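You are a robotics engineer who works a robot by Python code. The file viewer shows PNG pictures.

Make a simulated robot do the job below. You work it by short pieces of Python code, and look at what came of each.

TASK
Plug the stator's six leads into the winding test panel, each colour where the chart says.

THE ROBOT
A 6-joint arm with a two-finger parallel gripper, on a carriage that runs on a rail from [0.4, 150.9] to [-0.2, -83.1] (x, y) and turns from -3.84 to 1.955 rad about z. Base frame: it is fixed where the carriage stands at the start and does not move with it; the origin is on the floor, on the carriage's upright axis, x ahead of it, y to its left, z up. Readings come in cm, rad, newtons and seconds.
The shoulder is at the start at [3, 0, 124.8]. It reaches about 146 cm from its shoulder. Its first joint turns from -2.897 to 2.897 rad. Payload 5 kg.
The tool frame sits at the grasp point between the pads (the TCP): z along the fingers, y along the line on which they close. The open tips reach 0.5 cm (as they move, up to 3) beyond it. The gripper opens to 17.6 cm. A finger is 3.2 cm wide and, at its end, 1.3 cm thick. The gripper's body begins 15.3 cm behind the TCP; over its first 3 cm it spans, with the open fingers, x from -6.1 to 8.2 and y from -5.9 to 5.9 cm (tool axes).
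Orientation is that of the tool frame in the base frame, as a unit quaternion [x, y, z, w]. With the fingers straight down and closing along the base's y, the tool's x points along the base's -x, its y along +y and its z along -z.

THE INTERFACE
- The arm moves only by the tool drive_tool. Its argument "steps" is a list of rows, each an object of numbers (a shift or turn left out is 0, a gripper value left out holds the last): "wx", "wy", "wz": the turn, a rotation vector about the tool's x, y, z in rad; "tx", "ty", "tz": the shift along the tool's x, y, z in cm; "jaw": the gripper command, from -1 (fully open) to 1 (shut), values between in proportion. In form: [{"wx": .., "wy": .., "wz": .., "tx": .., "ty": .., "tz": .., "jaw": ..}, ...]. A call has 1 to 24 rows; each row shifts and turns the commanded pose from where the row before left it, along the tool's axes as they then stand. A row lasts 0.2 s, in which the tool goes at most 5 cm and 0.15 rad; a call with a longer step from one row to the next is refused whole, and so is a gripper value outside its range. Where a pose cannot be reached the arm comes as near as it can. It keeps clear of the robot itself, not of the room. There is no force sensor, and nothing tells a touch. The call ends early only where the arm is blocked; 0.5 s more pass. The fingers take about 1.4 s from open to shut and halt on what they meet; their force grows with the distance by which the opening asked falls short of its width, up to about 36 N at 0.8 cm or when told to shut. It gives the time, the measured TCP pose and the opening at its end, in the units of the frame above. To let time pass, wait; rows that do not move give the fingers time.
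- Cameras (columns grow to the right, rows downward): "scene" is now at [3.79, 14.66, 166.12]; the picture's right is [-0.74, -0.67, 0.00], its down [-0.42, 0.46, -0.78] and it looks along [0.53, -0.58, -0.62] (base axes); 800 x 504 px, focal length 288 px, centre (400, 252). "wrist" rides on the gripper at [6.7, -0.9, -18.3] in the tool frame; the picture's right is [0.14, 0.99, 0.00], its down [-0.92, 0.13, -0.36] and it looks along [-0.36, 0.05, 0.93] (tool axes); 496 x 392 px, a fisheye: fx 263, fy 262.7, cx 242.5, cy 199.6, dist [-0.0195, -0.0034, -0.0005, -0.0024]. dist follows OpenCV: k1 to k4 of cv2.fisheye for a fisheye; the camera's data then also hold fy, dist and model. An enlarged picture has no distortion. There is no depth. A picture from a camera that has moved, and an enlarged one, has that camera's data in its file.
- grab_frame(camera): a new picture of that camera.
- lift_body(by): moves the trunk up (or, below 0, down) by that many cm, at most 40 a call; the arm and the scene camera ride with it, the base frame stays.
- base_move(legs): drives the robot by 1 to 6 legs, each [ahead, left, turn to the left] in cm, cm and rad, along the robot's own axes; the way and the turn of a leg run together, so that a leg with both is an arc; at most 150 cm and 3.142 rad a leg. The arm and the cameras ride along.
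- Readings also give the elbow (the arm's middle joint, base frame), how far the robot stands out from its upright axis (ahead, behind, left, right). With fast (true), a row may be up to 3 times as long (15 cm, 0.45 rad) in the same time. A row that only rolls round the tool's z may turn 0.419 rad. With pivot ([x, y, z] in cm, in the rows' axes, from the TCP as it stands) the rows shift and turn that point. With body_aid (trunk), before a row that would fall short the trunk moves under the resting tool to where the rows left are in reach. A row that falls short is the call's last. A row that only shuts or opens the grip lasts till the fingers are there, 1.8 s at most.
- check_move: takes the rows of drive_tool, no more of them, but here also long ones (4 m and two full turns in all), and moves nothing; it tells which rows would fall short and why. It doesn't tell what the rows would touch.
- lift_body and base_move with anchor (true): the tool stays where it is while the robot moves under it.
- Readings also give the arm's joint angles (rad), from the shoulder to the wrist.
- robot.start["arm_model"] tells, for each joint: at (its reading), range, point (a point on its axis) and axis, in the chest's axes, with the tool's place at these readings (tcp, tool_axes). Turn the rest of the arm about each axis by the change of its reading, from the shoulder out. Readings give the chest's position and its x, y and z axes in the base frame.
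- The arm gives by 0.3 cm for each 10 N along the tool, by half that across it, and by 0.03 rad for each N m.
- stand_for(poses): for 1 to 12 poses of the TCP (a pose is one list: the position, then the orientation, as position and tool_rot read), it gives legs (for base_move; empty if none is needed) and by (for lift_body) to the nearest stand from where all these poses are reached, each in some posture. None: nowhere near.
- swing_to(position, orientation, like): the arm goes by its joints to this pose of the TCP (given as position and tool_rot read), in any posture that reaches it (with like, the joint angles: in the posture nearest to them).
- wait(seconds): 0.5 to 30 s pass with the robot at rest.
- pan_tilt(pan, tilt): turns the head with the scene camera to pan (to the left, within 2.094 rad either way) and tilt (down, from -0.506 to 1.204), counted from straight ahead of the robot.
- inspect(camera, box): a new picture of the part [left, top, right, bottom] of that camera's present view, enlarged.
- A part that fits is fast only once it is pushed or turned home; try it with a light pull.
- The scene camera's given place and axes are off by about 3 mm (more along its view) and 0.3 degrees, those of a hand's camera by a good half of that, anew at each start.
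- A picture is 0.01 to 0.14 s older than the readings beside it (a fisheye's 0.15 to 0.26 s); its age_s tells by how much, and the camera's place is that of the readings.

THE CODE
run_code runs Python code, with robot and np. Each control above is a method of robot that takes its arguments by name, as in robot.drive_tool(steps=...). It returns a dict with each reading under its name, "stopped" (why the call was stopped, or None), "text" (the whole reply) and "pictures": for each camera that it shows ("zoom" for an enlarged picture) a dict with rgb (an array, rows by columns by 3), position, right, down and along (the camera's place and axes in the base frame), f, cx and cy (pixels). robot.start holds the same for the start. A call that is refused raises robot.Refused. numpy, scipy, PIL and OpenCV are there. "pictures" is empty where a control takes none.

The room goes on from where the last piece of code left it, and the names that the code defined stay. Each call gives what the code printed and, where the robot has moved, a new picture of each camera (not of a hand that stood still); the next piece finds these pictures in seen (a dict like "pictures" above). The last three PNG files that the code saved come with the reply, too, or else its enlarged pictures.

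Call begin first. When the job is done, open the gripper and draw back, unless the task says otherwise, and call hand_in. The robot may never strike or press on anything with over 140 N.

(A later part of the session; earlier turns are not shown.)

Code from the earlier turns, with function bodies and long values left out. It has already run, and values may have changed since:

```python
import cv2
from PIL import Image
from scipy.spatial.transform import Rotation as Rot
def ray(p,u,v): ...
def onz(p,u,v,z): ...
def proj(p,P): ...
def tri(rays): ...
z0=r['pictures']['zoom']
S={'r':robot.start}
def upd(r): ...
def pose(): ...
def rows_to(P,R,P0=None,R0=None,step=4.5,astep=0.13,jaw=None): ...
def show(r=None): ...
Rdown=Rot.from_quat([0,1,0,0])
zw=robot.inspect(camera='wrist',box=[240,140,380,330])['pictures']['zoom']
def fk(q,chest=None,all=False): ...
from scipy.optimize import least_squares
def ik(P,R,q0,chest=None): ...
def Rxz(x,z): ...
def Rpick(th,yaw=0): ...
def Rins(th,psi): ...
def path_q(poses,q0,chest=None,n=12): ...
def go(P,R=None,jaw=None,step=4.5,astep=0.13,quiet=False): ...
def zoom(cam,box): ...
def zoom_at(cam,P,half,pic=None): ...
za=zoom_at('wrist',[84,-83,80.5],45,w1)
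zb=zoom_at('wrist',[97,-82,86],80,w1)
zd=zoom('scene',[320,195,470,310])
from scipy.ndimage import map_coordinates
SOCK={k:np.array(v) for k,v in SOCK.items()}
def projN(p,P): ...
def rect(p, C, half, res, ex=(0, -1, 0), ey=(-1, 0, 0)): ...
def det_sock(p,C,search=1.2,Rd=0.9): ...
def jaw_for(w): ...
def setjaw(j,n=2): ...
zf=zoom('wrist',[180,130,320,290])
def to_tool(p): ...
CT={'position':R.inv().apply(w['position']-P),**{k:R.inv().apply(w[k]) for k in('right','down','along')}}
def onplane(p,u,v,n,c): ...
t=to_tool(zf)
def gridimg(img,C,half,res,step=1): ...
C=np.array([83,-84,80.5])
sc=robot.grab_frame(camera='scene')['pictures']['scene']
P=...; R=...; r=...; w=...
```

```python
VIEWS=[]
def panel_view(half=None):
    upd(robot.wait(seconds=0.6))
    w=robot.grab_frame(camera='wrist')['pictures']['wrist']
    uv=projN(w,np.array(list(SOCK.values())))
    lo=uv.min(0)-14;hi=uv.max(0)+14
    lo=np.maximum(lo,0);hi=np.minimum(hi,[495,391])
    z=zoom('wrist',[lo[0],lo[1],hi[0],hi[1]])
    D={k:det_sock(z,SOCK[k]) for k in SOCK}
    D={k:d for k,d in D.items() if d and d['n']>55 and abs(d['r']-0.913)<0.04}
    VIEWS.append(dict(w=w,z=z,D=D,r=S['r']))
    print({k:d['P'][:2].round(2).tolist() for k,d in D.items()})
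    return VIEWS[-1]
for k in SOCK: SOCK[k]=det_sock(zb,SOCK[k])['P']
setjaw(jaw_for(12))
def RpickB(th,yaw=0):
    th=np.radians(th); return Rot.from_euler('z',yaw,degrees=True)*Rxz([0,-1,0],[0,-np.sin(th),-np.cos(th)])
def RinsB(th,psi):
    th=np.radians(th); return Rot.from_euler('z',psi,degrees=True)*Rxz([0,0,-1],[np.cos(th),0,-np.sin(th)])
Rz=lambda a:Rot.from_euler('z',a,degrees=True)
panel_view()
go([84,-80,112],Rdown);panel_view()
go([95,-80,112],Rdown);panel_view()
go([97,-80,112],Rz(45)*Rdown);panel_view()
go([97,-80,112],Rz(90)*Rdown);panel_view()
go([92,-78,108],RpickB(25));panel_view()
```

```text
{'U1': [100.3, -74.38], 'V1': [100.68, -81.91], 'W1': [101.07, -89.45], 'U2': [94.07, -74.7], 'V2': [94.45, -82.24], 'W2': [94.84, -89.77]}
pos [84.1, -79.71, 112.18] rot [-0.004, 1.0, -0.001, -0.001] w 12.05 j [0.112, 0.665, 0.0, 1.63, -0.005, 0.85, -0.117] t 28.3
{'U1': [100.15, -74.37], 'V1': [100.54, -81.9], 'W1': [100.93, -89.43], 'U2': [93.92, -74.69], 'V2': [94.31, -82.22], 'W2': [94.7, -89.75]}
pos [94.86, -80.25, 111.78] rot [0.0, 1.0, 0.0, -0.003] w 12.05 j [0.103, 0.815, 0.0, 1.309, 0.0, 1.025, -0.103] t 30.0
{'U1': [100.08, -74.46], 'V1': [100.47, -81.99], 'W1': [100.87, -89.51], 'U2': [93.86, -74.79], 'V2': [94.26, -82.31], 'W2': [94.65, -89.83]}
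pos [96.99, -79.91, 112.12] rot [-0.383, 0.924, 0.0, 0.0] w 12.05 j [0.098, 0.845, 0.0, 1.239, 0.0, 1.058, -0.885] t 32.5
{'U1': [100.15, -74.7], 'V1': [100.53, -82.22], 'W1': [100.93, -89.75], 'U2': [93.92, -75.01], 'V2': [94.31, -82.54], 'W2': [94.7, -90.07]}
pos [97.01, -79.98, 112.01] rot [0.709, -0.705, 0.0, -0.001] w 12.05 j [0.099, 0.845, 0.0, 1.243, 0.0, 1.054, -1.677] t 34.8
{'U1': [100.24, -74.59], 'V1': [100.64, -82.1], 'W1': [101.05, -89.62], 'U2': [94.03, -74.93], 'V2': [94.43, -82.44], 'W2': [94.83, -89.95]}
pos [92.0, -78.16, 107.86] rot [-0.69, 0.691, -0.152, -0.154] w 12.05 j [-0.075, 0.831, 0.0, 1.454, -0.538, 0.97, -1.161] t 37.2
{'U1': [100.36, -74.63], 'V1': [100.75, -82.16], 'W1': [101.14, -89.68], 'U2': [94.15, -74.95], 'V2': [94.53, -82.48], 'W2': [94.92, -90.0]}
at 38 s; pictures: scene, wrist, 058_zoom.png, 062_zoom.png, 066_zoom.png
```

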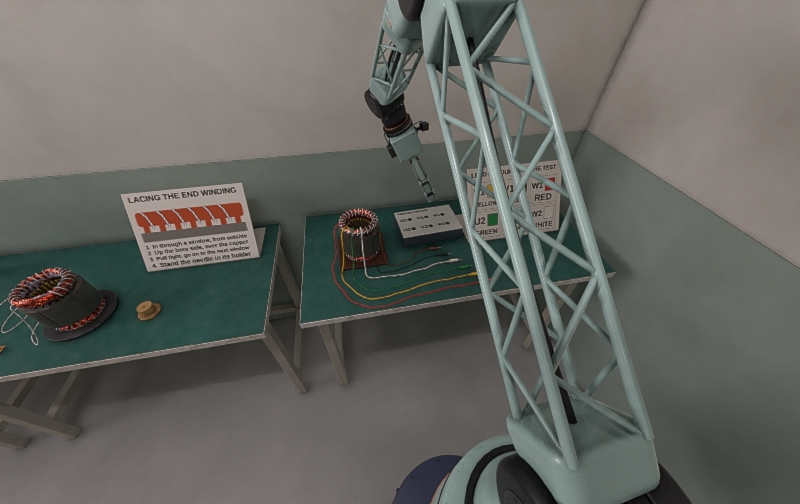

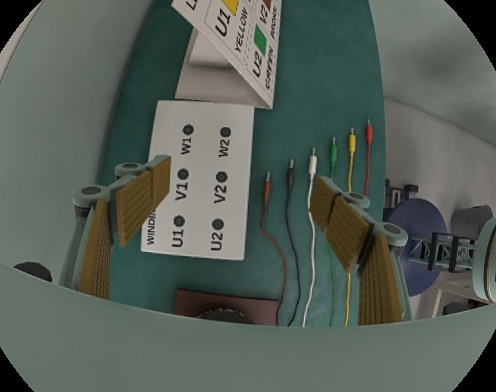

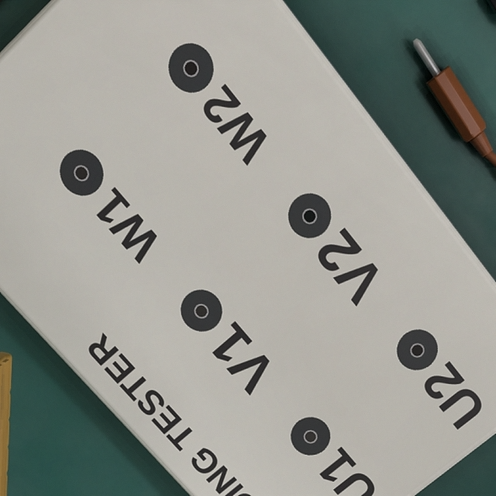

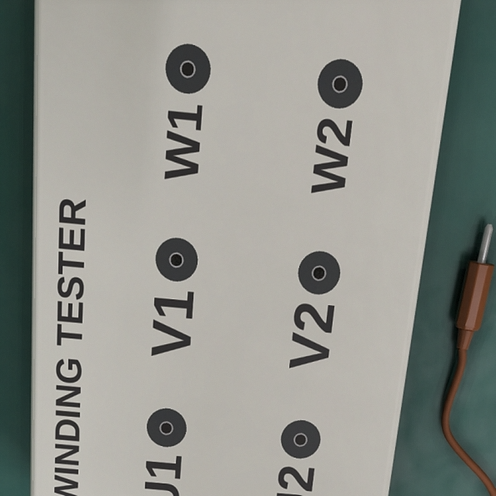

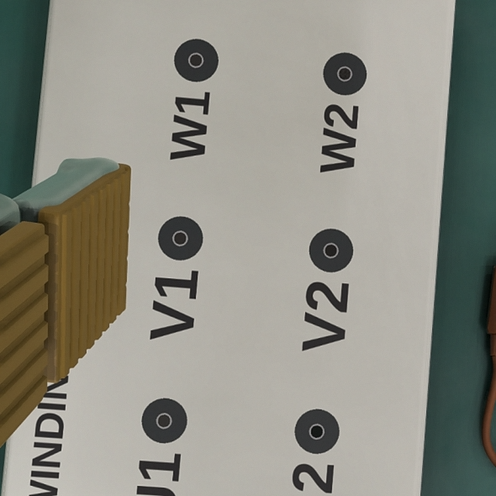

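```python
go([86,-80,100],RpickB(30));panel_view()
go([80,-80,104],Rz(45)*Rdown);panel_view()
q0=np.array(S['r']['joint angles'])
for psi in(0,15):
    q1,e=ik([88,-78,102],RinsB(30,psi),[0.1,0.8,0,2,0,-0.9,0]);print(q1,e)
for s in np.linspace(0,1,9):
    P,R=fk(q0+(q1-q0)*s); print(P,R.apply([0,0,1]),R.apply([.866,0,.5]))
```

```text
pos [86.0, -79.85, 99.79] rot [0.685, -0.681, 0.185, 0.18] w 12.05 j [-0.091, 0.853, 0.0, 1.658, -0.745, 0.827, -0.916] t 39.5
{'W1': [101.11, -89.61], 'U2': [94.13, -74.87], 'W2': [94.89, -89.93]}
pos [80.12, -80.09, 104.06] rot [-0.38, 0.925, 0.003, -0.002] w 12.05 j [0.122, 0.7, 0.0, 1.772, 0.002, 0.675, -0.902] t 42.8
{'U1': [100.34, -74.6], 'U2': [94.12, -74.93]}
[ 0.13  0.83  0.    2.28 -0.13 -1.02  0.  ] 1.5646593917537989e-15
[ 0.25  0.83  0.    2.23 -0.54 -0.98  0.05] 3.503814829769361e-15
[ 80.13 -79.99 104.23] [-0.01  0.   -1.  ] [-0.62 -0.61 -0.5 ]
[ 82.39 -82.63 101.43] [ 0.12 -0.05 -0.99] [-0.6  -0.58 -0.55]
[ 84.49 -84.45  99.4 ] [ 0.25 -0.07 -0.97] [-0.55 -0.56 -0.62]
[ 86.32 -85.36  98.09] [ 0.38 -0.08 -0.92] [-0.49 -0.52 -0.7 ]
[ 87.79 -85.33  97.48] [ 0.5  -0.05 -0.87] [-0.41 -0.46 -0.78]
[ 88.77 -84.42  97.55] [ 0.6  -0.01 -0.8 ] [-0.32 -0.39 -0.86]
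[ 89.18 -82.75  98.31] [ 0.7   0.06 -0.71] [-0.21 -0.29 -0.93]
[ 88.94 -80.52  99.79] [ 0.78  0.14 -0.61] [-0.1  -0.16 -0.98]
[ 88. -78. 102.] [ 0.84  0.22 -0.5 ] [ 0.  0. -1.]
at 43 s; pictures: scene, wrist, 071_zoom.png, 075_zoom.png
```

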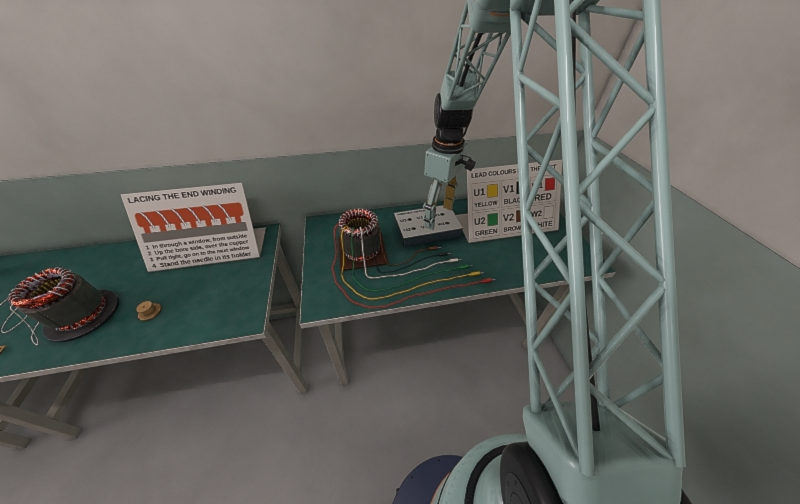

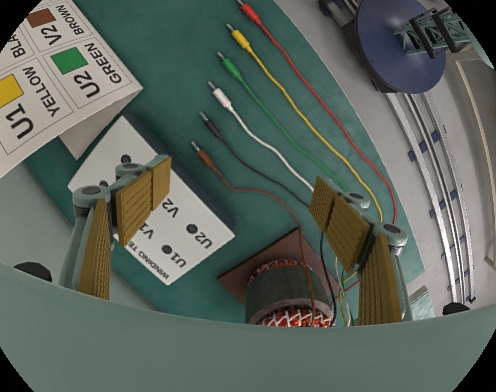

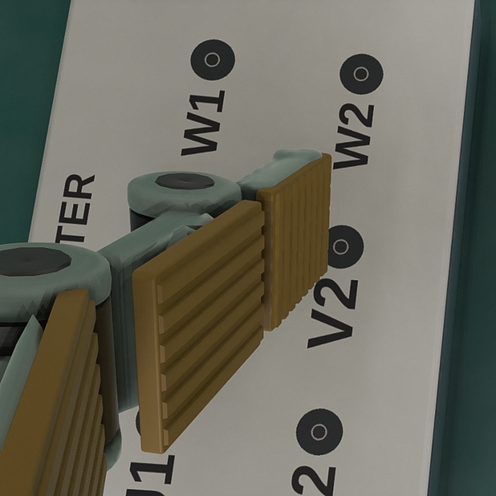

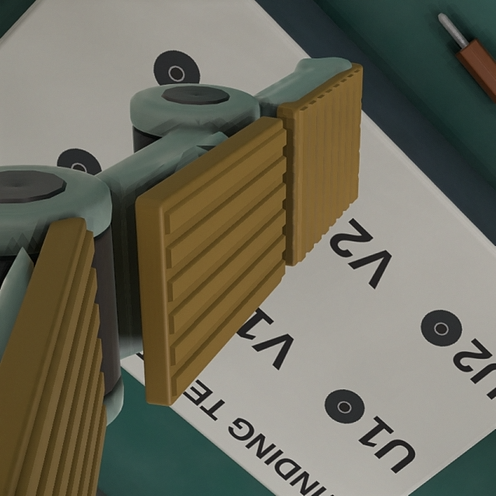

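```python
def swing(P,R,guess):
    q1,e=ik(P,R,guess); assert e<1e-6
    upd(robot.swing_to(position=[float(x) for x in P],orientation=[float(x) for x in R.as_quat()],like=[float(x) for x in q1])); show()
QINS=[0.1,0.8,0,2,0,-0.9,0]
setjaw(jaw_for(1.2))
swing([86,-80,104],RinsB(30,10),QINS)
panel_view()
go([92,-81,97],RinsB(30,10));panel_view()
zg=zoom_at('scene',pose()[0],40)
```

```text
pos [85.94, -80.06, 104.01] rot [-0.075, 0.863, 0.042, 0.498] w 1.19 j [0.255, 0.787, 0.0, 2.292, -0.442, -0.99, 0.028] t 49.8
{'U1': [100.29, -74.4], 'V1': [100.69, -81.93], 'W1': [101.09, -89.46], 'U2': [94.06, -74.73], 'V2': [94.46, -82.26], 'W2': [94.86, -89.79]}
pos [91.99, -80.9, 96.9] rot [-0.077, 0.863, 0.046, 0.497] w 1.19 j [0.25, 0.927, 0.0, 2.14, -0.449, -0.979, 0.04] t 51.6
{'U1': [100.48, -74.34], 'V1': [100.85, -81.9], 'W1': [101.22, -89.45], 'U2': [94.23, -74.66], 'V2': [94.61, -82.22], 'W2': [94.98, -89.77]}
at 52 s; pictures: scene, wrist, 081_zoom.png, 085_zoom.png, 087_zoom.png
```

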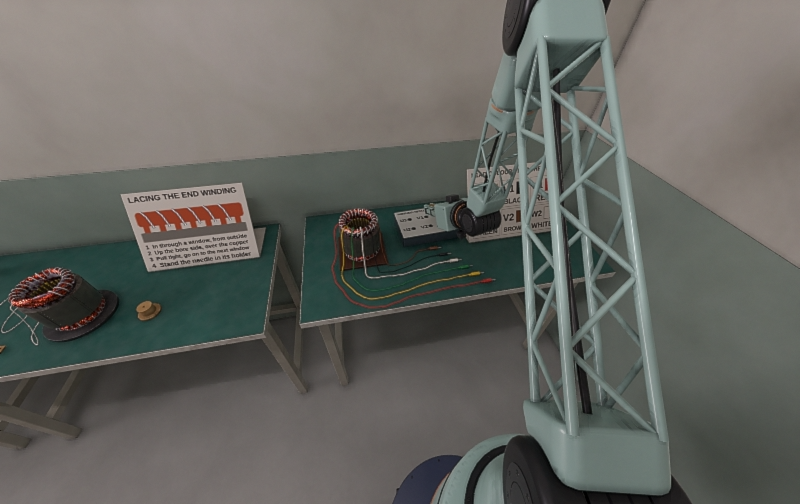

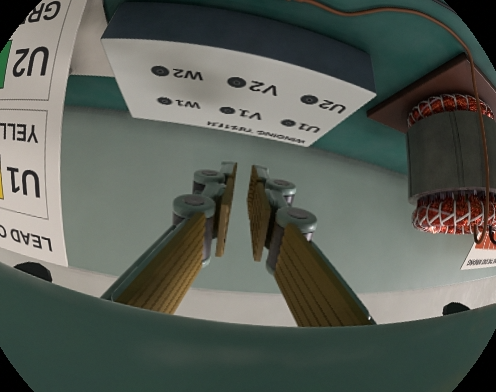

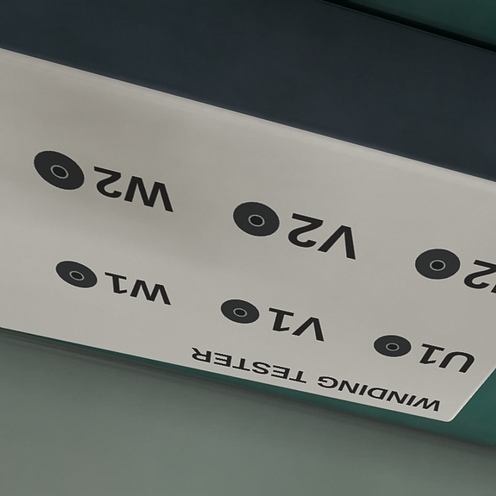

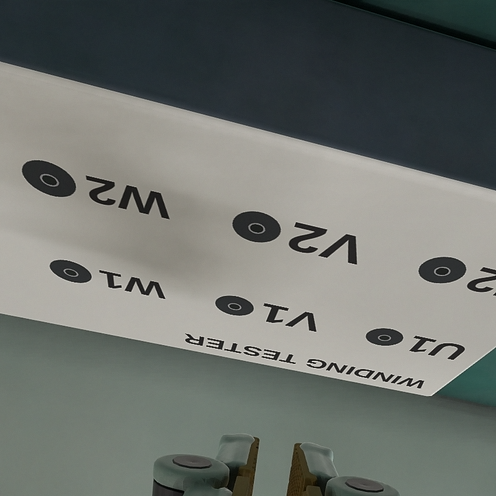

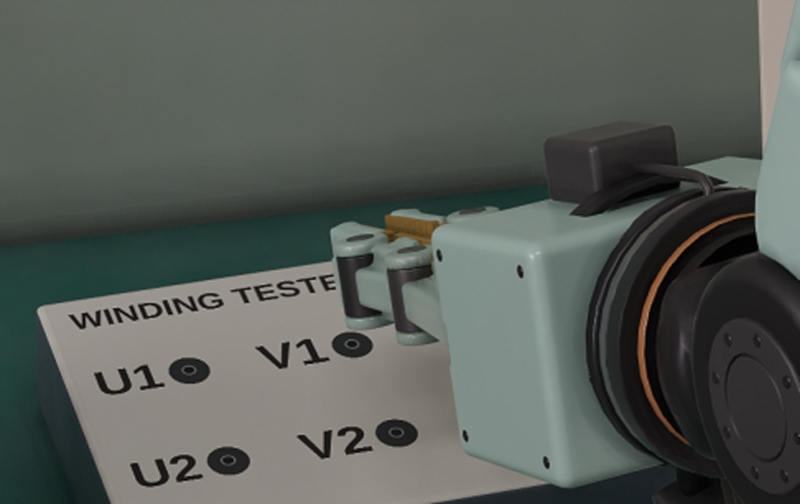

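```python
GRID={'U1':(0.5,1),'V1':(0.5,0),'W1':(0.5,-1),'U2':(-0.5,1),'V2':(-0.5,0),'W2':(-0.5,-1)}
def sockets(x):
    c,s=np.cos(x[3]),np.sin(x[3])
    return {k:np.array([x[0]+c*a*x[4]-s*b*x[5],x[1]+s*a*x[4]+c*b*x[5],x[2]]) for k,(a,b) in GRID.items()}
def camR(p):
    M=np.c_[p['right'],p['down'],p['along']];U,_,Vt=np.linalg.svd(M);return U@Vt
def corr(p,h):
    q=dict(p);M=camR(p);q['position']=p['position']+M@h[:3];M=M@Rot.from_rotvec(h[3:6]).as_matrix()
    q['right'],q['down'],q['along']=M.T;return q
def ba(views,sp=None,sr=None):
    def f(x):
        so=sockets(x[:6]);res=[x[6:9]/0.2,x[9:12]/0.004]
        for i,v in enumerate(views):
            h=x[6:12].copy()
            if sp: 
                e=x[12+6*i:18+6*i];h=h+e;res+= [e[:3]/sp,e[3:]/sr]
            p=corr(v['z'],h)
            for k,d in v['D'].items(): res.append((proj(p,so[k])-d['uv'])/0.25)
        return np.concatenate(res)
    x0=np.r_[97.6,-82.2,85.9,0.05,6.235,7.54,np.zeros(6+(6*len(views) if sp else 0))]
    s=least_squares(f,x0,x_scale='jac');C=np.linalg.inv(s.jac.T@s.jac)
    return s,np.sqrt(np.diag(C))
s,sd=ba(VIEWS);print(s.x.round(4).tolist(),np.sqrt(np.mean(s.fun**2)))
s,sd=ba(VIEWS,0.04,0.001);print(s.x[:12].round(4).tolist(),sd[:12].round(4).tolist(),np.sqrt(np.mean(s.fun**2)))
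print(np.round(s.x[12:].reshape(-1,6)*[10,10,10,1000,1000,1000],2))
for v in VIEWS:
    R=Rot.from_quat(v['r']['tool_rot']);w=v['w']
    print(R.inv().apply(w['position']-v['r']['position']),R.inv().apply(w['along']).round(4).tolist(),R.inv().apply(w['right']).round(4).tolist())
```

```text
[97.5373, -82.0846, 86.1791, 0.0501, 6.1877, 7.4647, -0.0721, -0.09, 0.098, -0.0068, 0.0014, 0.0011] 4.018304196348224
[97.5145, -82.094, 86.139, 0.0516, 6.1947, 7.494, 0.0425, 0.143, 0.0394, -0.0006, -0.0006, 0.0001] [0.0341, 0.0326, 0.0562, 0.0011, 0.013, 0.0153, 0.0443, 0.0422, 0.0564, 0.0009, 0.0009, 0.001] 0.48857381563084973
[[-0.19 -0.19 -0.07  0.42 -0.55 -0.05]
 [-0.37  0.06  0.55  0.04 -0.88  0.24]
 [ 0.04  0.1   0.11 -0.34  0.03  0.41]
 [ 0.33  0.49  0.45 -1.61  0.96  0.07]
 [-0.07  0.17 -0.2  -0.36 -0.68  1.24]
 [ 0.37  0.22 -0.55 -0.16  0.64 -0.39]
 [ 0.12 -0.26 -0.56  1.06 -0.31 -0.3 ]
 [ 0.48  0.09  0.06 -0.2   1.2  -0.06]
 [-0.32 -0.23  0.57  0.36 -0.55 -0.09]
 [-0.36 -0.4  -0.35  0.77  0.09 -1.06]]
[  6.59  -0.95 -18.42] [-0.3584, 0.0516, 0.9321] [0.1409, 0.99, -0.0006]
[  6.71  -1.09 -18.42] [-0.3583, 0.0501, 0.9322] [0.1404, 0.9902, 0.0008]
[  6.67  -0.92 -18.51] [-0.3588, 0.0496, 0.9321] [0.1374, 0.9905, 0.0002]
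[  6.7   -1.15 -18.44] [-0.3566, 0.0509, 0.933] [0.1366, 0.9907, -0.0018]
[  6.78  -0.99 -18.31] [-0.3588, 0.0513, 0.9319] [0.14, 0.9902, -0.0005]
[  6.64  -1.01 -18.36] [-0.3582, 0.0509, 0.9323] [0.1385, 0.9904, -0.0009]
[  6.66  -1.02 -18.5 ] [-0.3565, 0.0521, 0.9329] [0.1363, 0.9907, -0.0034]
[  6.74  -0.99 -18.46] [-0.3598, 0.0472, 0.9319] [0.1379, 0.9904, 0.003]
[  6.56  -0.9  -18.45] [-0.3593, 0.0502, 0.9318] [0.1375, 0.9904, -0.0004]
[  6.42  -0.96 -18.41] [-0.3574, 0.05, 0.9326] [0.136, 0.9908, -0.0011]
at 52 s; pictures: none, as the robot has not moved
```

```python
def ba2(views,sp=0.045,sr=0.001):
    def f(x):
        so=sockets(np.r_[x[:4],6.2,7.5]);res=[x[4:7]/0.17,x[7:10]/0.003]
        for i,v in enumerate(views):
            e=x[10+6*i:16+6*i];h=x[4:10]+e;res+= [e[:3]/sp,e[3:]/sr]
            p=corr(v['z'],h)
            for k,d in v['D'].items(): res.append((proj(p,so[k])-d['uv'])/0.15)
        return np.concatenate(res)
    x0=np.r_[97.6,-82.2,85.9,0.05,np.zeros(6+6*len(views))]
    s=least_squares(f,x0,x_scale='jac');return s,np.sqrt(np.diag(np.linalg.inv(s.jac.T@s.jac)))
s,sd=ba2(VIEWS);print(s.x[:10].round(4).tolist(),sd[:10].round(4).tolist(),np.sqrt(np.mean(s.fun**2)))
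HE=s.x[4:10].copy();SOCK=sockets(np.r_[s.x[:4],6.2,7.5]);print(SOCK)
for i,v in enumerate(VIEWS): v['h']=HE+s.x[10+6*i:16+6*i]
ps=[];Ms=[]
for v in VIEWS:
    R=Rot.from_quat(v['r']['tool_rot']);w=corr(v['w'],HE)
    ps.append(R.inv().apply(w['position']-v['r']['position']));Ms.append(R.inv().as_matrix()@camR(w))
CP=np.mean(ps,0);CM=Rot.from_matrix(np.array(Ms)).mean().as_matrix()
CT={'position':CP,'right':CM[:,0],'down':CM[:,1],'along':CM[:,2]};print(CP,CM.T.round(4).tolist())
def tool_of(p):
    M=camR(p)@CM.T; return p['position']-M@CP,Rot.from_matrix(M)
ims=[]
C=np.array([86.2,-83.5,80.67])
for p in [corr(za,VIEWS[0]['h']),corr(VIEWS[3]['z'],VIEWS[3]['h']),corr(VIEWS[4]['z'],VIEWS[4]['h']),corr(VIEWS[7]['z'],VIEWS[7]['h'])]:
    ims.append(gridimg(rect(p,C,(4,1.3),100),C,(4,1.3),100))
Image.fromarray(np.vstack(ims)).save('a.png')
zf=zoom('wrist',[205,145,285,225])
```

```text
[97.521, -82.0995, 86.1181, 0.0514, 0.045, 0.143, 0.0266, -0.0005, -0.0008, 0.0003] [0.0296, 0.0321, 0.0393, 0.0009, 0.0399, 0.0344, 0.038, 0.0006, 0.0007, 0.0008] 0.4954816823609293
{'U1': array([100.23, -74.45,  86.12]), 'V1': array([100.62, -81.94,  86.12]), 'W1': array([101.  , -89.43,  86.12]), 'U2': array([ 94.04, -74.77,  86.12]), 'V2': array([ 94.43, -82.26,  86.12]), 'W2': array([ 94.81, -89.75,  86.12])}
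[  6.51  -0.93 -18.45] [[0.1376, 0.9905, 0.0001], [-0.9232, 0.1283, -0.3622], [-0.3587, 0.0497, 0.9321]]
at 52 s; pictures: a.png
```

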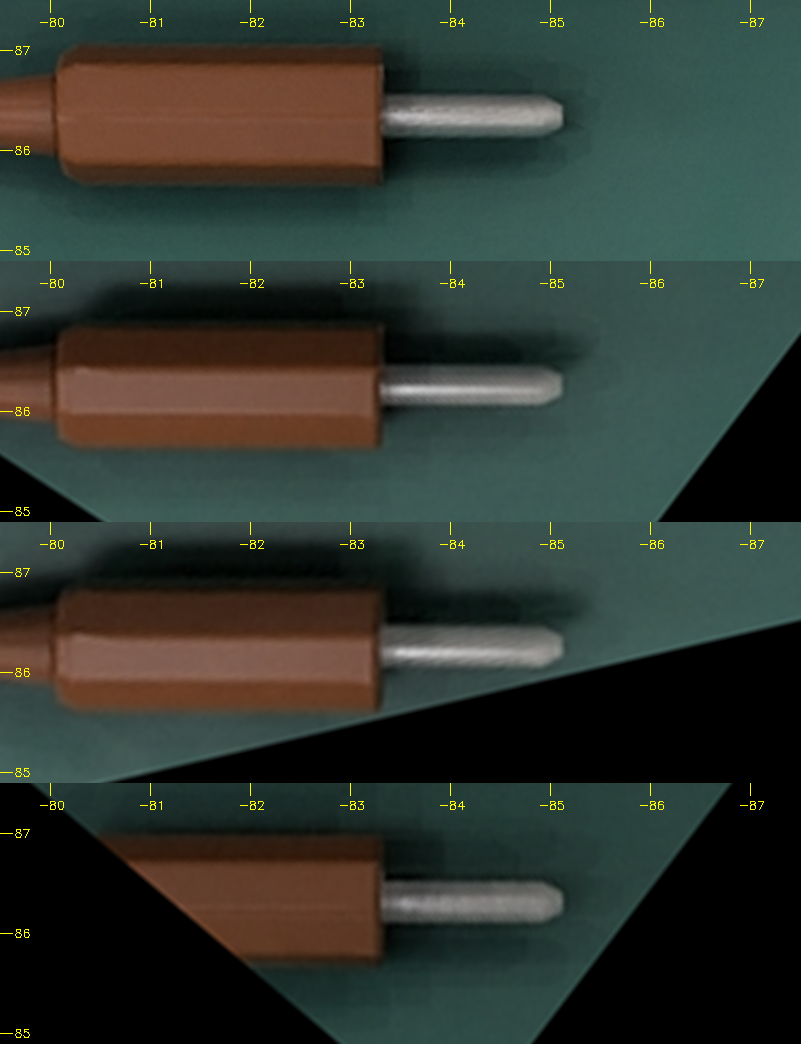

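```python
t=to_tool(zf);img=cv2.resize(zf['rgb'],None,fx=2,fy=2,interpolation=cv2.INTER_CUBIC)
for z,col in((2.5,(255,0,0)),(3.0,(0,0,255))):
  for y in(-0.6,0.6):
    for x in(-1.6,1.6):
        u,v=proj(t,[x,y,z])*2+0.5; cv2.circle(img,(int(u),int(v)),3,col,1)
Image.fromarray(img).save('a.png')
```

```text
at 52 s; pictures: a.png
```

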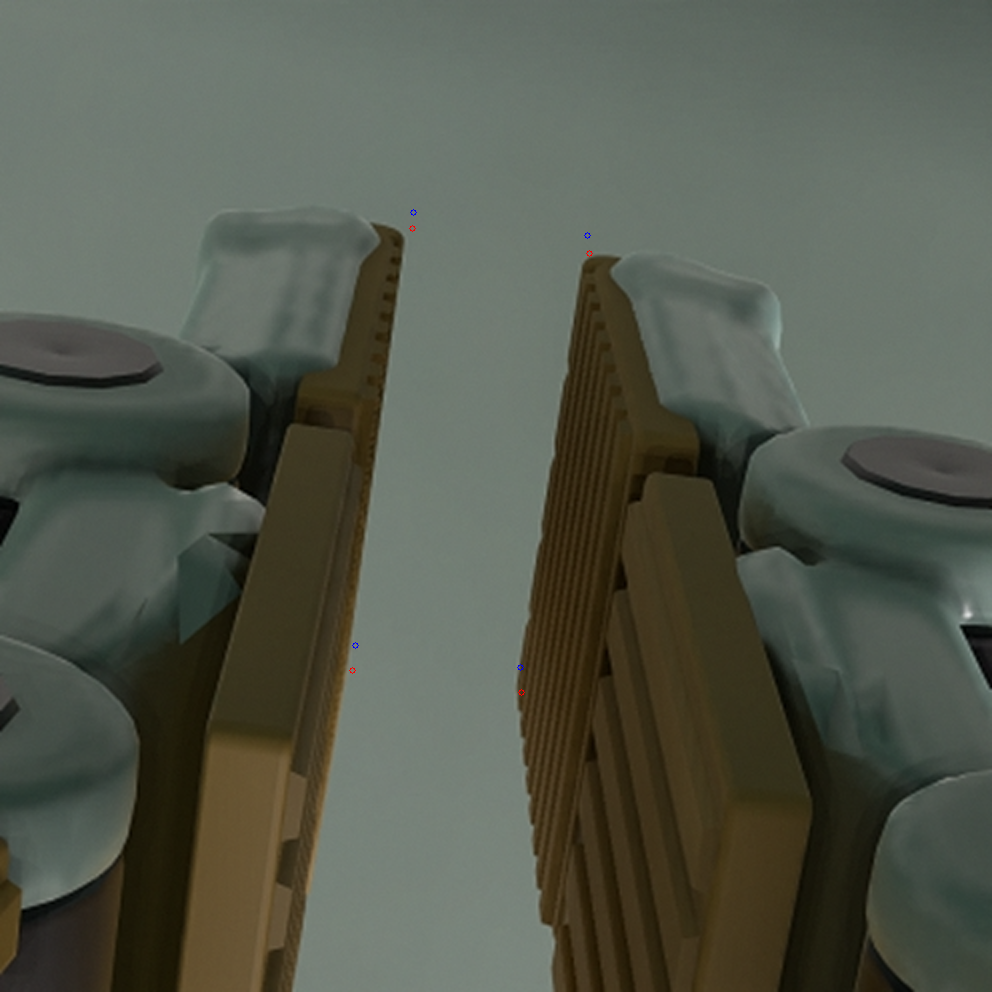

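```python
print('knuckle',[onplane(to_tool(seen['wrist']),u,v,[1,0,0],2.0) for u,v in[(192,177),(296,188),(172,202),(317,218)]])
ZAX=80.76; TIPZ=2.45
def look(wait=0.5):
    if wait: upd(robot.wait(seconds=wait))
    w=corr(robot.grab_frame(camera='wrist')['pictures']['wrist'],HE)
    S['w']=w;S['est']=tool_of(w);S['est_t']=S['r']['time_s'];return w
def pose():
    if S.get('est_t')==S['r']['time_s']: return S['est']
    r=S['r']; return np.array(r['position'],float),Rot.from_quat(r['tool_rot'])
def zw_at(P,half):
    u,v=proj(S['w'],P); return corr(zoom('wrist',[max(0,u-half),max(0,v-half),min(496,u+half),min(392,v+half)]),HE)
def grasp_pose(T,d,a1=0.2,h1=0.15,th=30):
    d=np.array(d,float);d[2]=0;d/=np.linalg.norm(d)
    yaw=np.degrees(np.arctan2(d[0],-d[1]));R=RpickB(th,yaw)
    C1=np.array(T)-(5.0-a1)*d+np.array([0,0,-0.6+h1])
    return C1-R.apply([-1.6,-0.04,TIPZ]),R
QPICK=[0.1,0.85,0,1.8,-0.8,0.7,-0.8]
go([86,-80,106])
Pg,Rg=grasp_pose([70,-97.1,ZAX],[0,-1,0])
swing(Pg+[0,5,20],Rg,QPICK)
setjaw(jaw_for(2.6))
go(Pg+[0,0,7],Rg)
w=look();z=zw_at([70,-94,ZAX],45)
C=np.array([70,-94,ZAX]);Image.fromarray(gridimg(rect(z,C,(5,2.5),100),C,(5,2.5),100)).save('a.png')
```

```text
knuckle [array([ 2.  , -3.22, -4.2 ]), array([ 2.  ,  2.95, -3.65]), array([ 2.  , -3.4 , -8.12]), array([ 2.  ,  3.15, -7.84])]
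pos [86.07, -80.09, 105.95] rot [-0.076, 0.863, 0.044, 0.498] w 1.19 j [0.258, 0.754, 0.0, 2.29, -0.461, -0.958, 0.051] t 53.4
pos [70.08, -87.55, 103.31] rot [0.684, -0.683, 0.181, 0.182] w 1.19 j [0.005, 0.665, 0.0, 2.051, -0.948, 0.658, -0.745] t 57.5
pos [69.8, -92.3, 90.25] rot [-0.682, 0.683, -0.183, -0.185] w 2.61 j [0.073, 0.86, 0.0, 2.051, -1.253, 0.555, -0.454] t 59.7
at 60 s; pictures: scene, wrist, a.png
```

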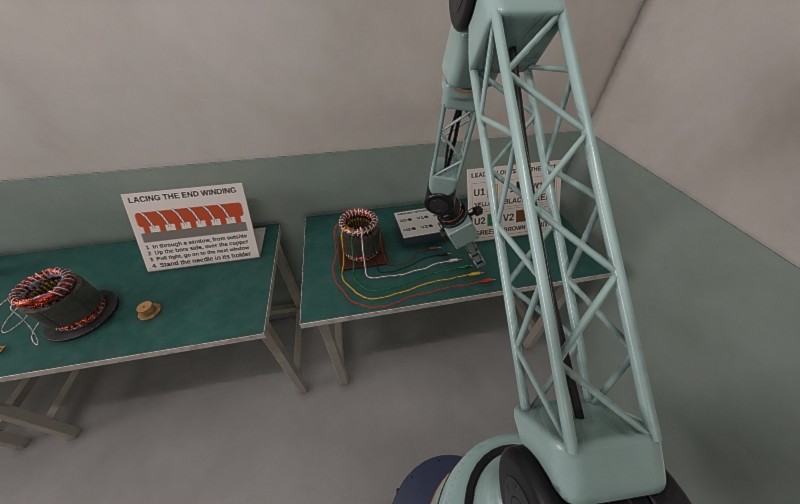

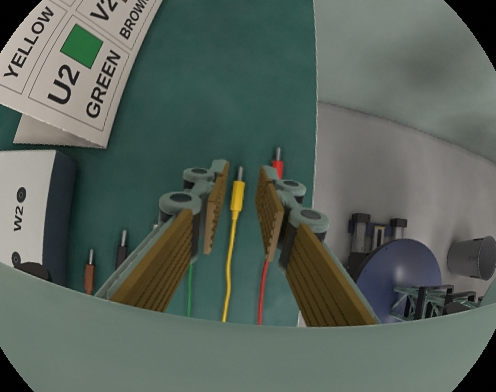

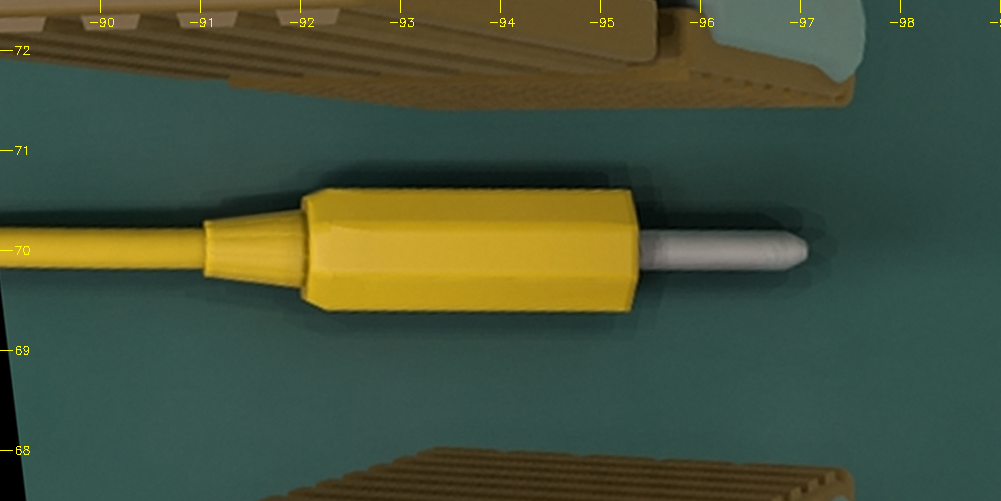

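```python
from scipy.ndimage import gaussian_filter1d
def plug_rect(p,T,d,res=100):
    T=np.array(T,float);d=np.array(d,float)/np.linalg.norm(d)
    v=T-2.5*d-p['position'];e=np.cross(v,d);e/=np.linalg.norm(e)
    return rect(p,T-2.8*d,(4.0,1.4),res,ex=d,ey=e),e
def edge(prof,c,w):
    g=np.linalg.norm(gaussian_filter1d(prof,1.5,axis=0,order=1),axis=1)
    a=int(max(1,c-w));b=int(min(len(g)-2,c+w));k=a+int(np.argmax(g[a:b+1]))
    den=g[k-1]-2*g[k]+g[k+1];return k+(np.clip(0.5*(g[k-1]-g[k+1])/den,-1,1) if den<0 else 0),g[k]
def U(a): return int(round(400+(a+2.8)*100))   # a measured from the tip (negative backwards)
def pair(prof,hw,search,tol=4):
    g=np.linalg.norm(gaussian_filter1d(prof,1.5,axis=0,order=1),axis=1)
    from scipy.ndimage import maximum_filter1d
    gm=np.sqrt(maximum_filter1d(g,2*tol+1));cs=np.arange(140-search,140+search+1)
    c=cs[np.argmax(gm[cs-hw]*gm[cs+hw])]
    a,_=edge(prof,c-hw,tol+3);b,_=edge(prof,c+hw,tol+3);return (a+b)/2,b-a
def measure(p,T,d,its=3,verbose=True,usebody=True):
    T=np.array(T,float);d=np.array(d,float)/np.linalg.norm(d)
    for it in range(its):
        im,e=plug_rect(p,T,d);im=im.astype(float)
        A=[];L=[];Wd=[]
        for a,hw in [(-0.6,20),(-1.0,20),(-1.4,20)]+([(-2.2,61),(-2.7,61)] if usebody else [])+[(-5.45,34),(-5.8,30)]:
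            c,wd=pair(im[:,U(a)-8:U(a)+9].mean(1),hw,45 if it==0 else 12);A.append(a);L.append((c-140)/100);Wd.append(wd/100)
        A=np.array(A);L=np.array(L)
        s=least_squares(lambda x:x[0]+x[1]*A-L,[np.median(L),0],loss='cauchy',f_scale=0.015)
        T=T+e*s.x[0];d=d+e*s.x[1];d/=np.linalg.norm(d)
        im,e=plug_rect(p,T,d);im=im.astype(float)
        u,_=edge(im[136:145].mean(0),U(0),60 if it==0 else 12);T=T+d*(u-U(0))/100
    im,e=plug_rect(p,T,d);f=im.astype(float)
    front=[(edge(f[140+o-3:140+o+4].mean(0),U(-1.8),25)[0]-U(0))/100 for o in(-54,54)]
    rel=[(edge(f[140+o-1:140+o+2].mean(0),U(-6.05),25)[0]-U(0))/100 for o in(-25,25)]
    rear=[(edge(f[140+o-2:140+o+3].mean(0),U(-5.05),25)[0]-U(0))/100 for o in(-46,46)]
    if verbose: print('T',T.round(3).tolist(),'d',d.round(4).tolist(),'res',s.fun.round(3).tolist(),'w',np.round(Wd,2).tolist(),'front',np.round(front,3).tolist(),'rear',np.round(rear,3).tolist(),'rel',np.round(rel,3).tolist())
    im=im.copy()
    for a in(0,-1.8,-5.05,-6.05): cv2.line(im,(U(a),0),(U(a),60),(255,0,255),1);cv2.line(im,(U(a),220),(U(a),280),(255,0,255),1)
    for u in range(0,800,16): cv2.line(im,(u,140),(u+3,140),(255,0,255),1)
    S['m']=dict(front=np.mean(front),rear=np.mean(rear),rel=np.mean(rel))
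    return T,d,im
def on_table(p,T,d):
    # slide the measured axis along the view rays onto the plane z=ZAX
    o=p['position'];f=lambda X:o+(X-o)*(ZAX-o[2])/(X[2]-o[2])
    A,B=f(T),f(T-4*d);return A,(A-B)/np.linalg.norm(A-B)
T,d,im1=measure(z,[70,-97.08,ZAX],[0,-1,0]);T,d=on_table(z,T,d)
Pg,Rg=grasp_pose(T,d);print(Pg)
go(Pg+[0,0,1.5],Rg,step=2)
look();print(pose()[0]-Pg);z=zw_at(T-2.8*d,52)
T,d,im2=measure(z,T,d);T,d=on_table(z,T,d)
Image.fromarray(np.vstack([im1,im2])).save('a.png')
```

```text
T [69.999, -97.068, 80.76] d [-0.0033, -1.0, 0.0001] res [0.002, 0.0, 0.002, -0.004, -0.003, 0.002, 0.0] w [0.39, 0.39, 0.39, 1.22, 1.22, 0.69, 0.6] front [-1.756, -1.757] rear [-5.061, -5.061] rel [-6.035, -6.032]
[ 69.97 -92.43  83.23]
pos [69.78, -92.47, 84.64] rot [-0.683, 0.683, -0.183, -0.185] w 2.61 j [0.075, 0.946, 0.0, 2.033, -1.367, 0.538, -0.321] t 61.2
[-0.2  -0.05  1.4 ]
T [69.798, -96.996, 80.766] d [-0.0014, -1.0, -0.0001] res [0.001, 0.002, 0.002, -0.004, -0.004, 0.002, 0.0] w [0.39, 0.39, 0.39, 1.22, 1.22, 0.68, 0.6] front [-1.736, -1.74] rear [-5.043, -5.044] rel [-6.014, -6.016]
at 62 s; pictures: scene, wrist, a.png
```

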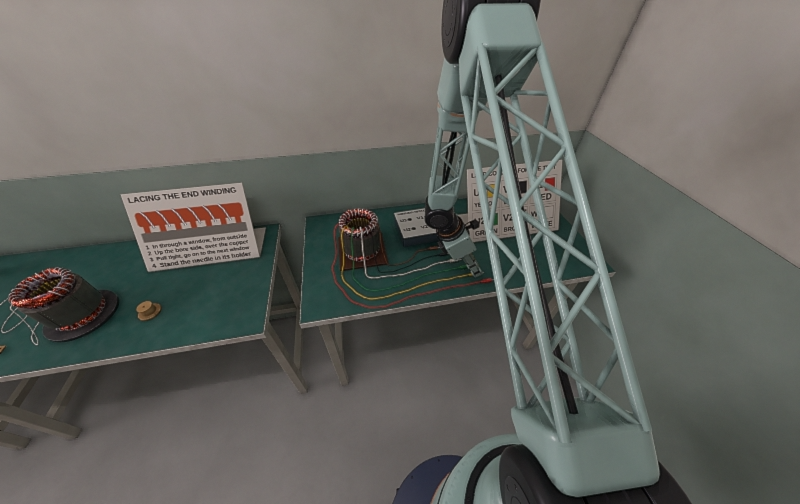

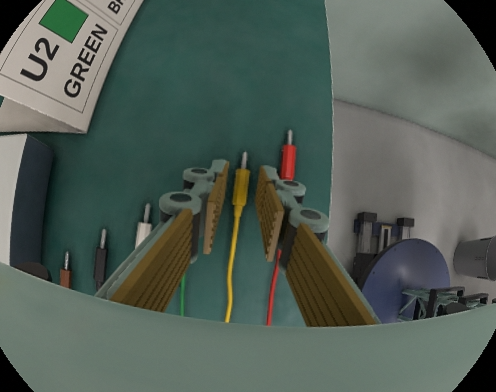

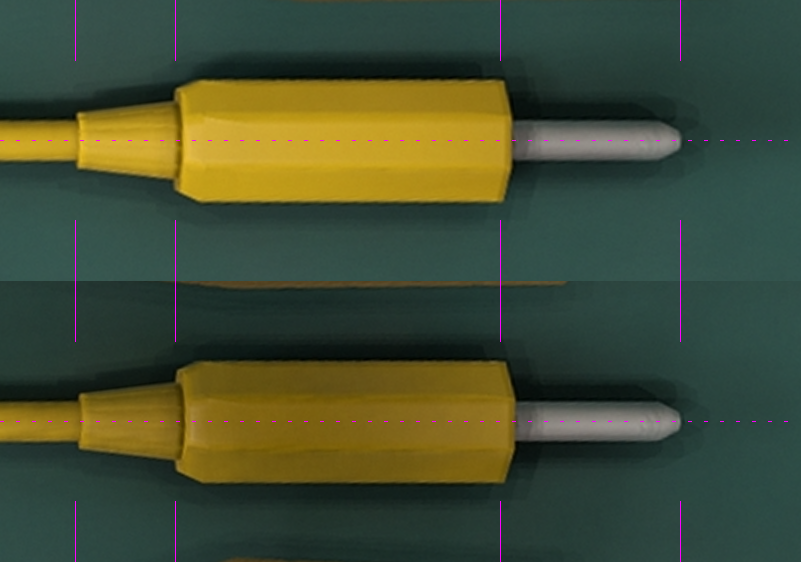

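```python
def in_tool(T,d):
    P,R=S['est'];return R.inv().apply(T-P),R.inv().apply(d)
Pg,Rg=grasp_pose(T,d);print(Pg-pose()[0])
go(Pg,Rg,step=0.7)
look();print(pose()[0]-Pg);z=zw_at(T-2.8*d,55)
T,d,im1=measure(z,T,d);T,d=on_table(z,T,d);print('tool',in_tool(T,d),grasp_pose(T,d)[0]-pose()[0])
zs1=zoom_at('scene',T-2.5*d,25)
```

```text
[-0.01  0.12 -1.4 ]
pos [69.81, -92.31, 83.19] rot [-0.68, 0.685, -0.184, -0.184] w 2.61 j [0.073, 0.967, 0.0, 2.026, -1.382, 0.534, -0.293] t 62.7
[ 0.11 -0.03  0.06]
T [69.887, -97.039, 80.756] d [-0.0039, -1.0, 0.0001] res [0.002, 0.002, 0.002, -0.004, -0.004, 0.002, 0.001] w [0.39, 0.39, 0.39, 1.22, 1.22, 0.69, 0.6] front [-1.73, -1.735] rear [-5.05, -5.052] rel [-6.019, -6.022]
tool (array([ 2.75, -0.06,  4.52]), array([ 0.87, -0.01,  0.5 ])) [-0.   -0.   -0.06]
at 63 s; pictures: scene, wrist, 106_zoom.png, 108_zoom.png
```

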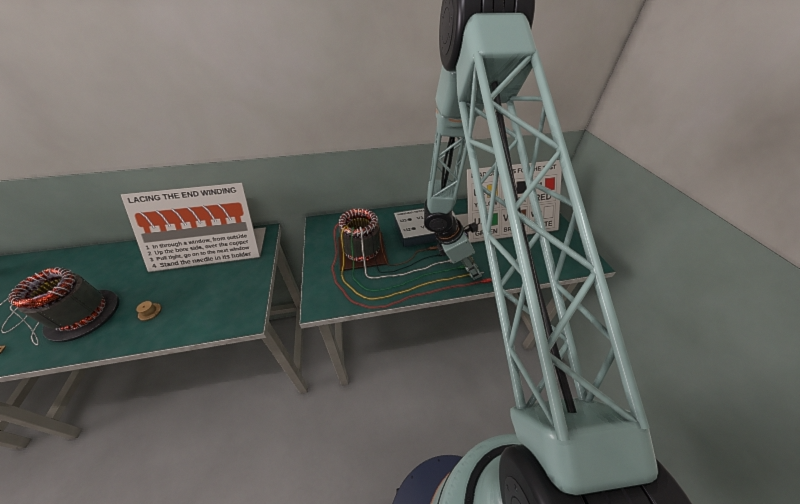

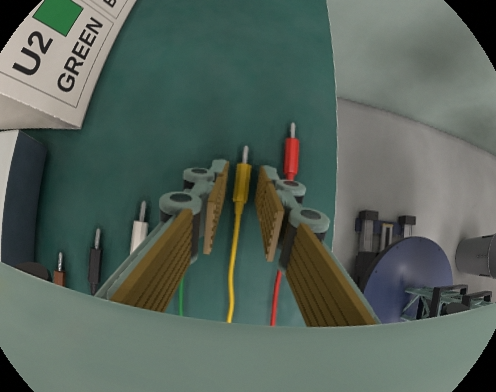

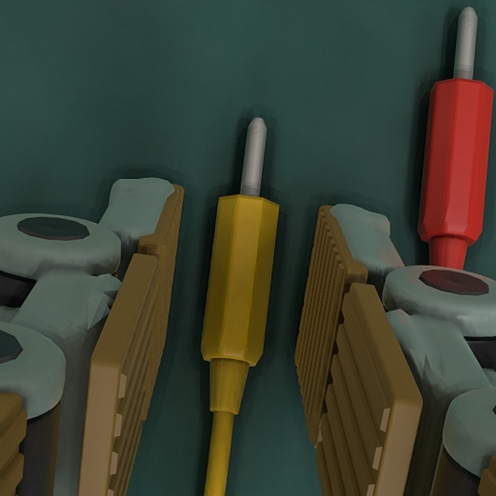

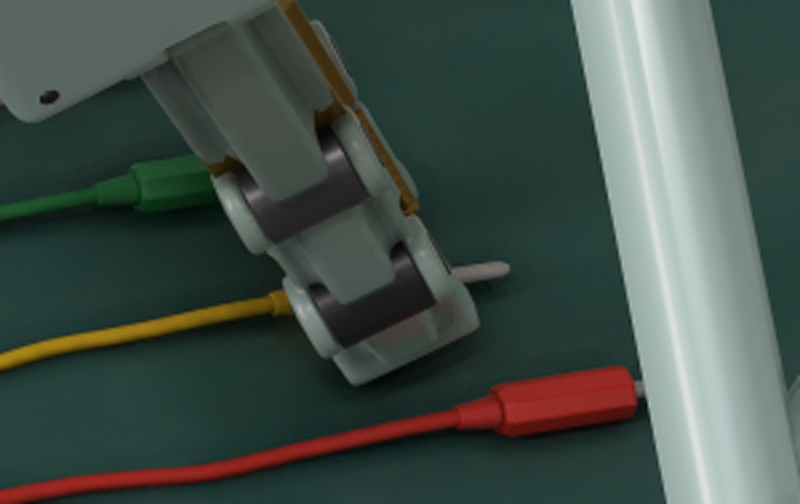

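```python
def shift(v,n=1,jaw=None,R=None):
    R=R or pose()[1];t=R.inv().apply(v)/n
    row=dict(tx=float(t[0]),ty=float(t[1]),tz=float(t[2]))
    if jaw is not None: row['jaw']=jaw
    return upd(robot.drive_tool(steps=[row]*n))
BOX=[190,120,300,230]
def hand_pic(box=None): return to_tool(zoom('wrist',box or BOX))
Tt,dt=in_tool(T,d)
measure(hand_pic(),Tt,dt)
for i in range(3):
    shift([0,0,-0.1]);look();print(pose()[0],S['r']['position'],S['r']['gripper_width']);measure(hand_pic(),Tt,dt)
```

```text
T [2.748, -0.057, 4.517] d [0.8654, -0.006, 0.5011] res [0.001, 0.002, 0.002, -0.004, -0.004, 0.002, 0.001] w [0.39, 0.39, 0.39, 1.22, 1.22, 0.68, 0.6] front [-1.732, -1.738] rear [-5.053, -5.056] rel [-6.022, -6.027]
[ 69.86 -92.38  83.28] [69.81, -92.31, 83.18] 2.61
T [2.749, -0.058, 4.518] d [0.8654, -0.006, 0.5011] res [0.001, 0.001, 0.002, -0.003, -0.004, 0.002, 0.0] w [0.39, 0.39, 0.39, 1.22, 1.22, 0.68, 0.6] front [-1.732, -1.737] rear [-5.053, -5.057] rel [-6.022, -6.027]
[ 69.86 -92.39  83.29] [69.81, -92.3, 83.18] 2.61
T [2.749, -0.057, 4.518] d [0.8654, -0.006, 0.5011] res [0.001, 0.002, 0.002, -0.003, -0.004, 0.002, 0.001] w [0.39, 0.39, 0.39, 1.22, 1.22, 0.68, 0.6] front [-1.73, -1.736] rear [-5.053, -5.057] rel [-6.021, -6.027]
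[ 69.86 -92.39  83.35] [69.81, -92.3, 83.17] 2.61
T [2.749, -0.057, 4.518] d [0.8654, -0.006, 0.5011] res [0.001, 0.002, 0.002, -0.003, -0.004, 0.002, 0.001] w [0.39, 0.39, 0.39, 1.22, 1.22, 0.68, 0.6] front [-1.73, -1.734] rear [-5.053, -5.056] rel [-6.021, -6.026]
at 66 s; pictures: scene, wrist, 114_zoom.png, 118_zoom.png, 122_zoom.png
```

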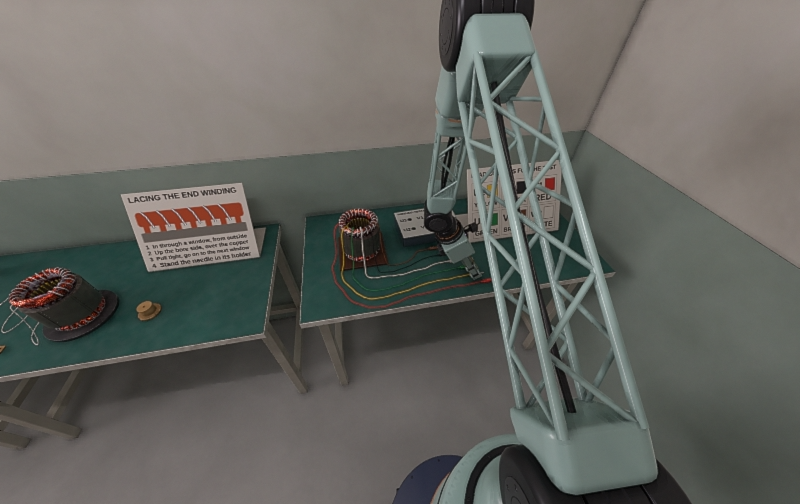

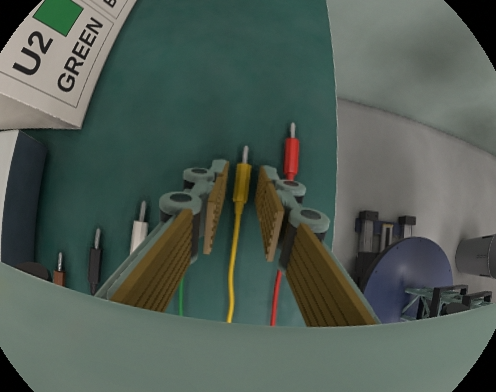

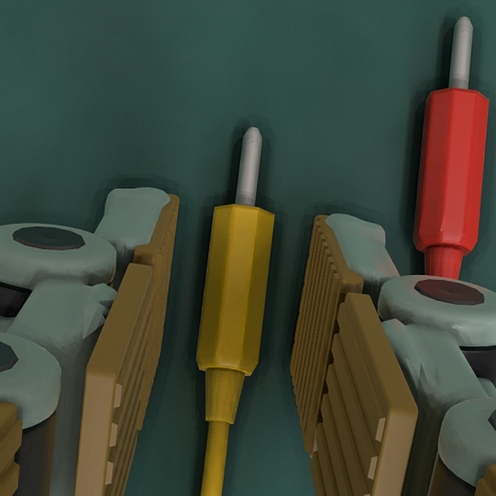

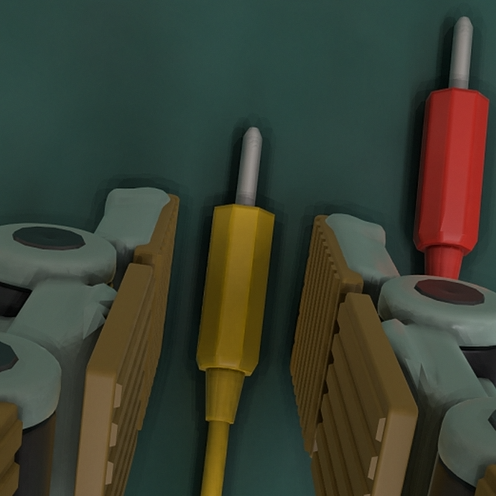

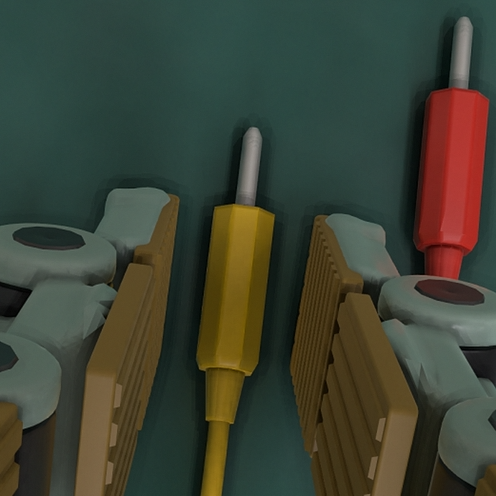

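```python
shift([0,0,0.28]);look();print(pose()[0],S['r']['position']);measure(hand_pic(),Tt,dt)
print(setjaw(jaw_for(1.5),1));look();measure(hand_pic(),Tt,dt)
print(setjaw(1,3));look();print(pose()[0],S['r']['position'],S['r']['gripper_width'])
hp=hand_pic();Tt1,dt1,im=measure(hp,Tt,dt)
```

```text
[ 69.92 -92.32  83.31] [69.81, -92.31, 83.18]
T [2.748, -0.058, 4.518] d [0.8654, -0.0057, 0.5011] res [0.001, 0.002, 0.002, -0.003, -0.004, 0.002, 0.001] w [0.39, 0.39, 0.39, 1.22, 1.22, 0.68, 0.6] front [-1.731, -1.738] rear [-5.052, -5.056] rel [-6.022, -6.026]
1.51
T [2.758, -0.066, 4.524] d [0.8654, -0.0027, 0.501] res [0.0, -0.0, 0.001, -0.005, 0.057, -0.0, -0.0] w [0.39, 0.39, 0.39, 1.23, 1.34, 0.69, 0.61] front [-1.735, -1.742] rear [-5.07, -5.074] rel [-6.045, -6.048]
1.21
[ 69.76 -92.52  83.3 ] [69.77, -92.27, 83.17] 1.21
T [2.761, -0.074, 4.525] d [0.8653, -0.0074, 0.5012] res [0.002, 0.001, 0.002, -0.061, -0.044, 0.002, 0.001] w [0.39, 0.39, 0.39, 1.16, 1.14, 0.69, 0.61] front [-1.697, -1.741] rear [-5.07, -5.073] rel [-6.044, -6.046]
at 71 s; pictures: scene, wrist, 127_zoom.png, 131_zoom.png, 135_zoom.png
```

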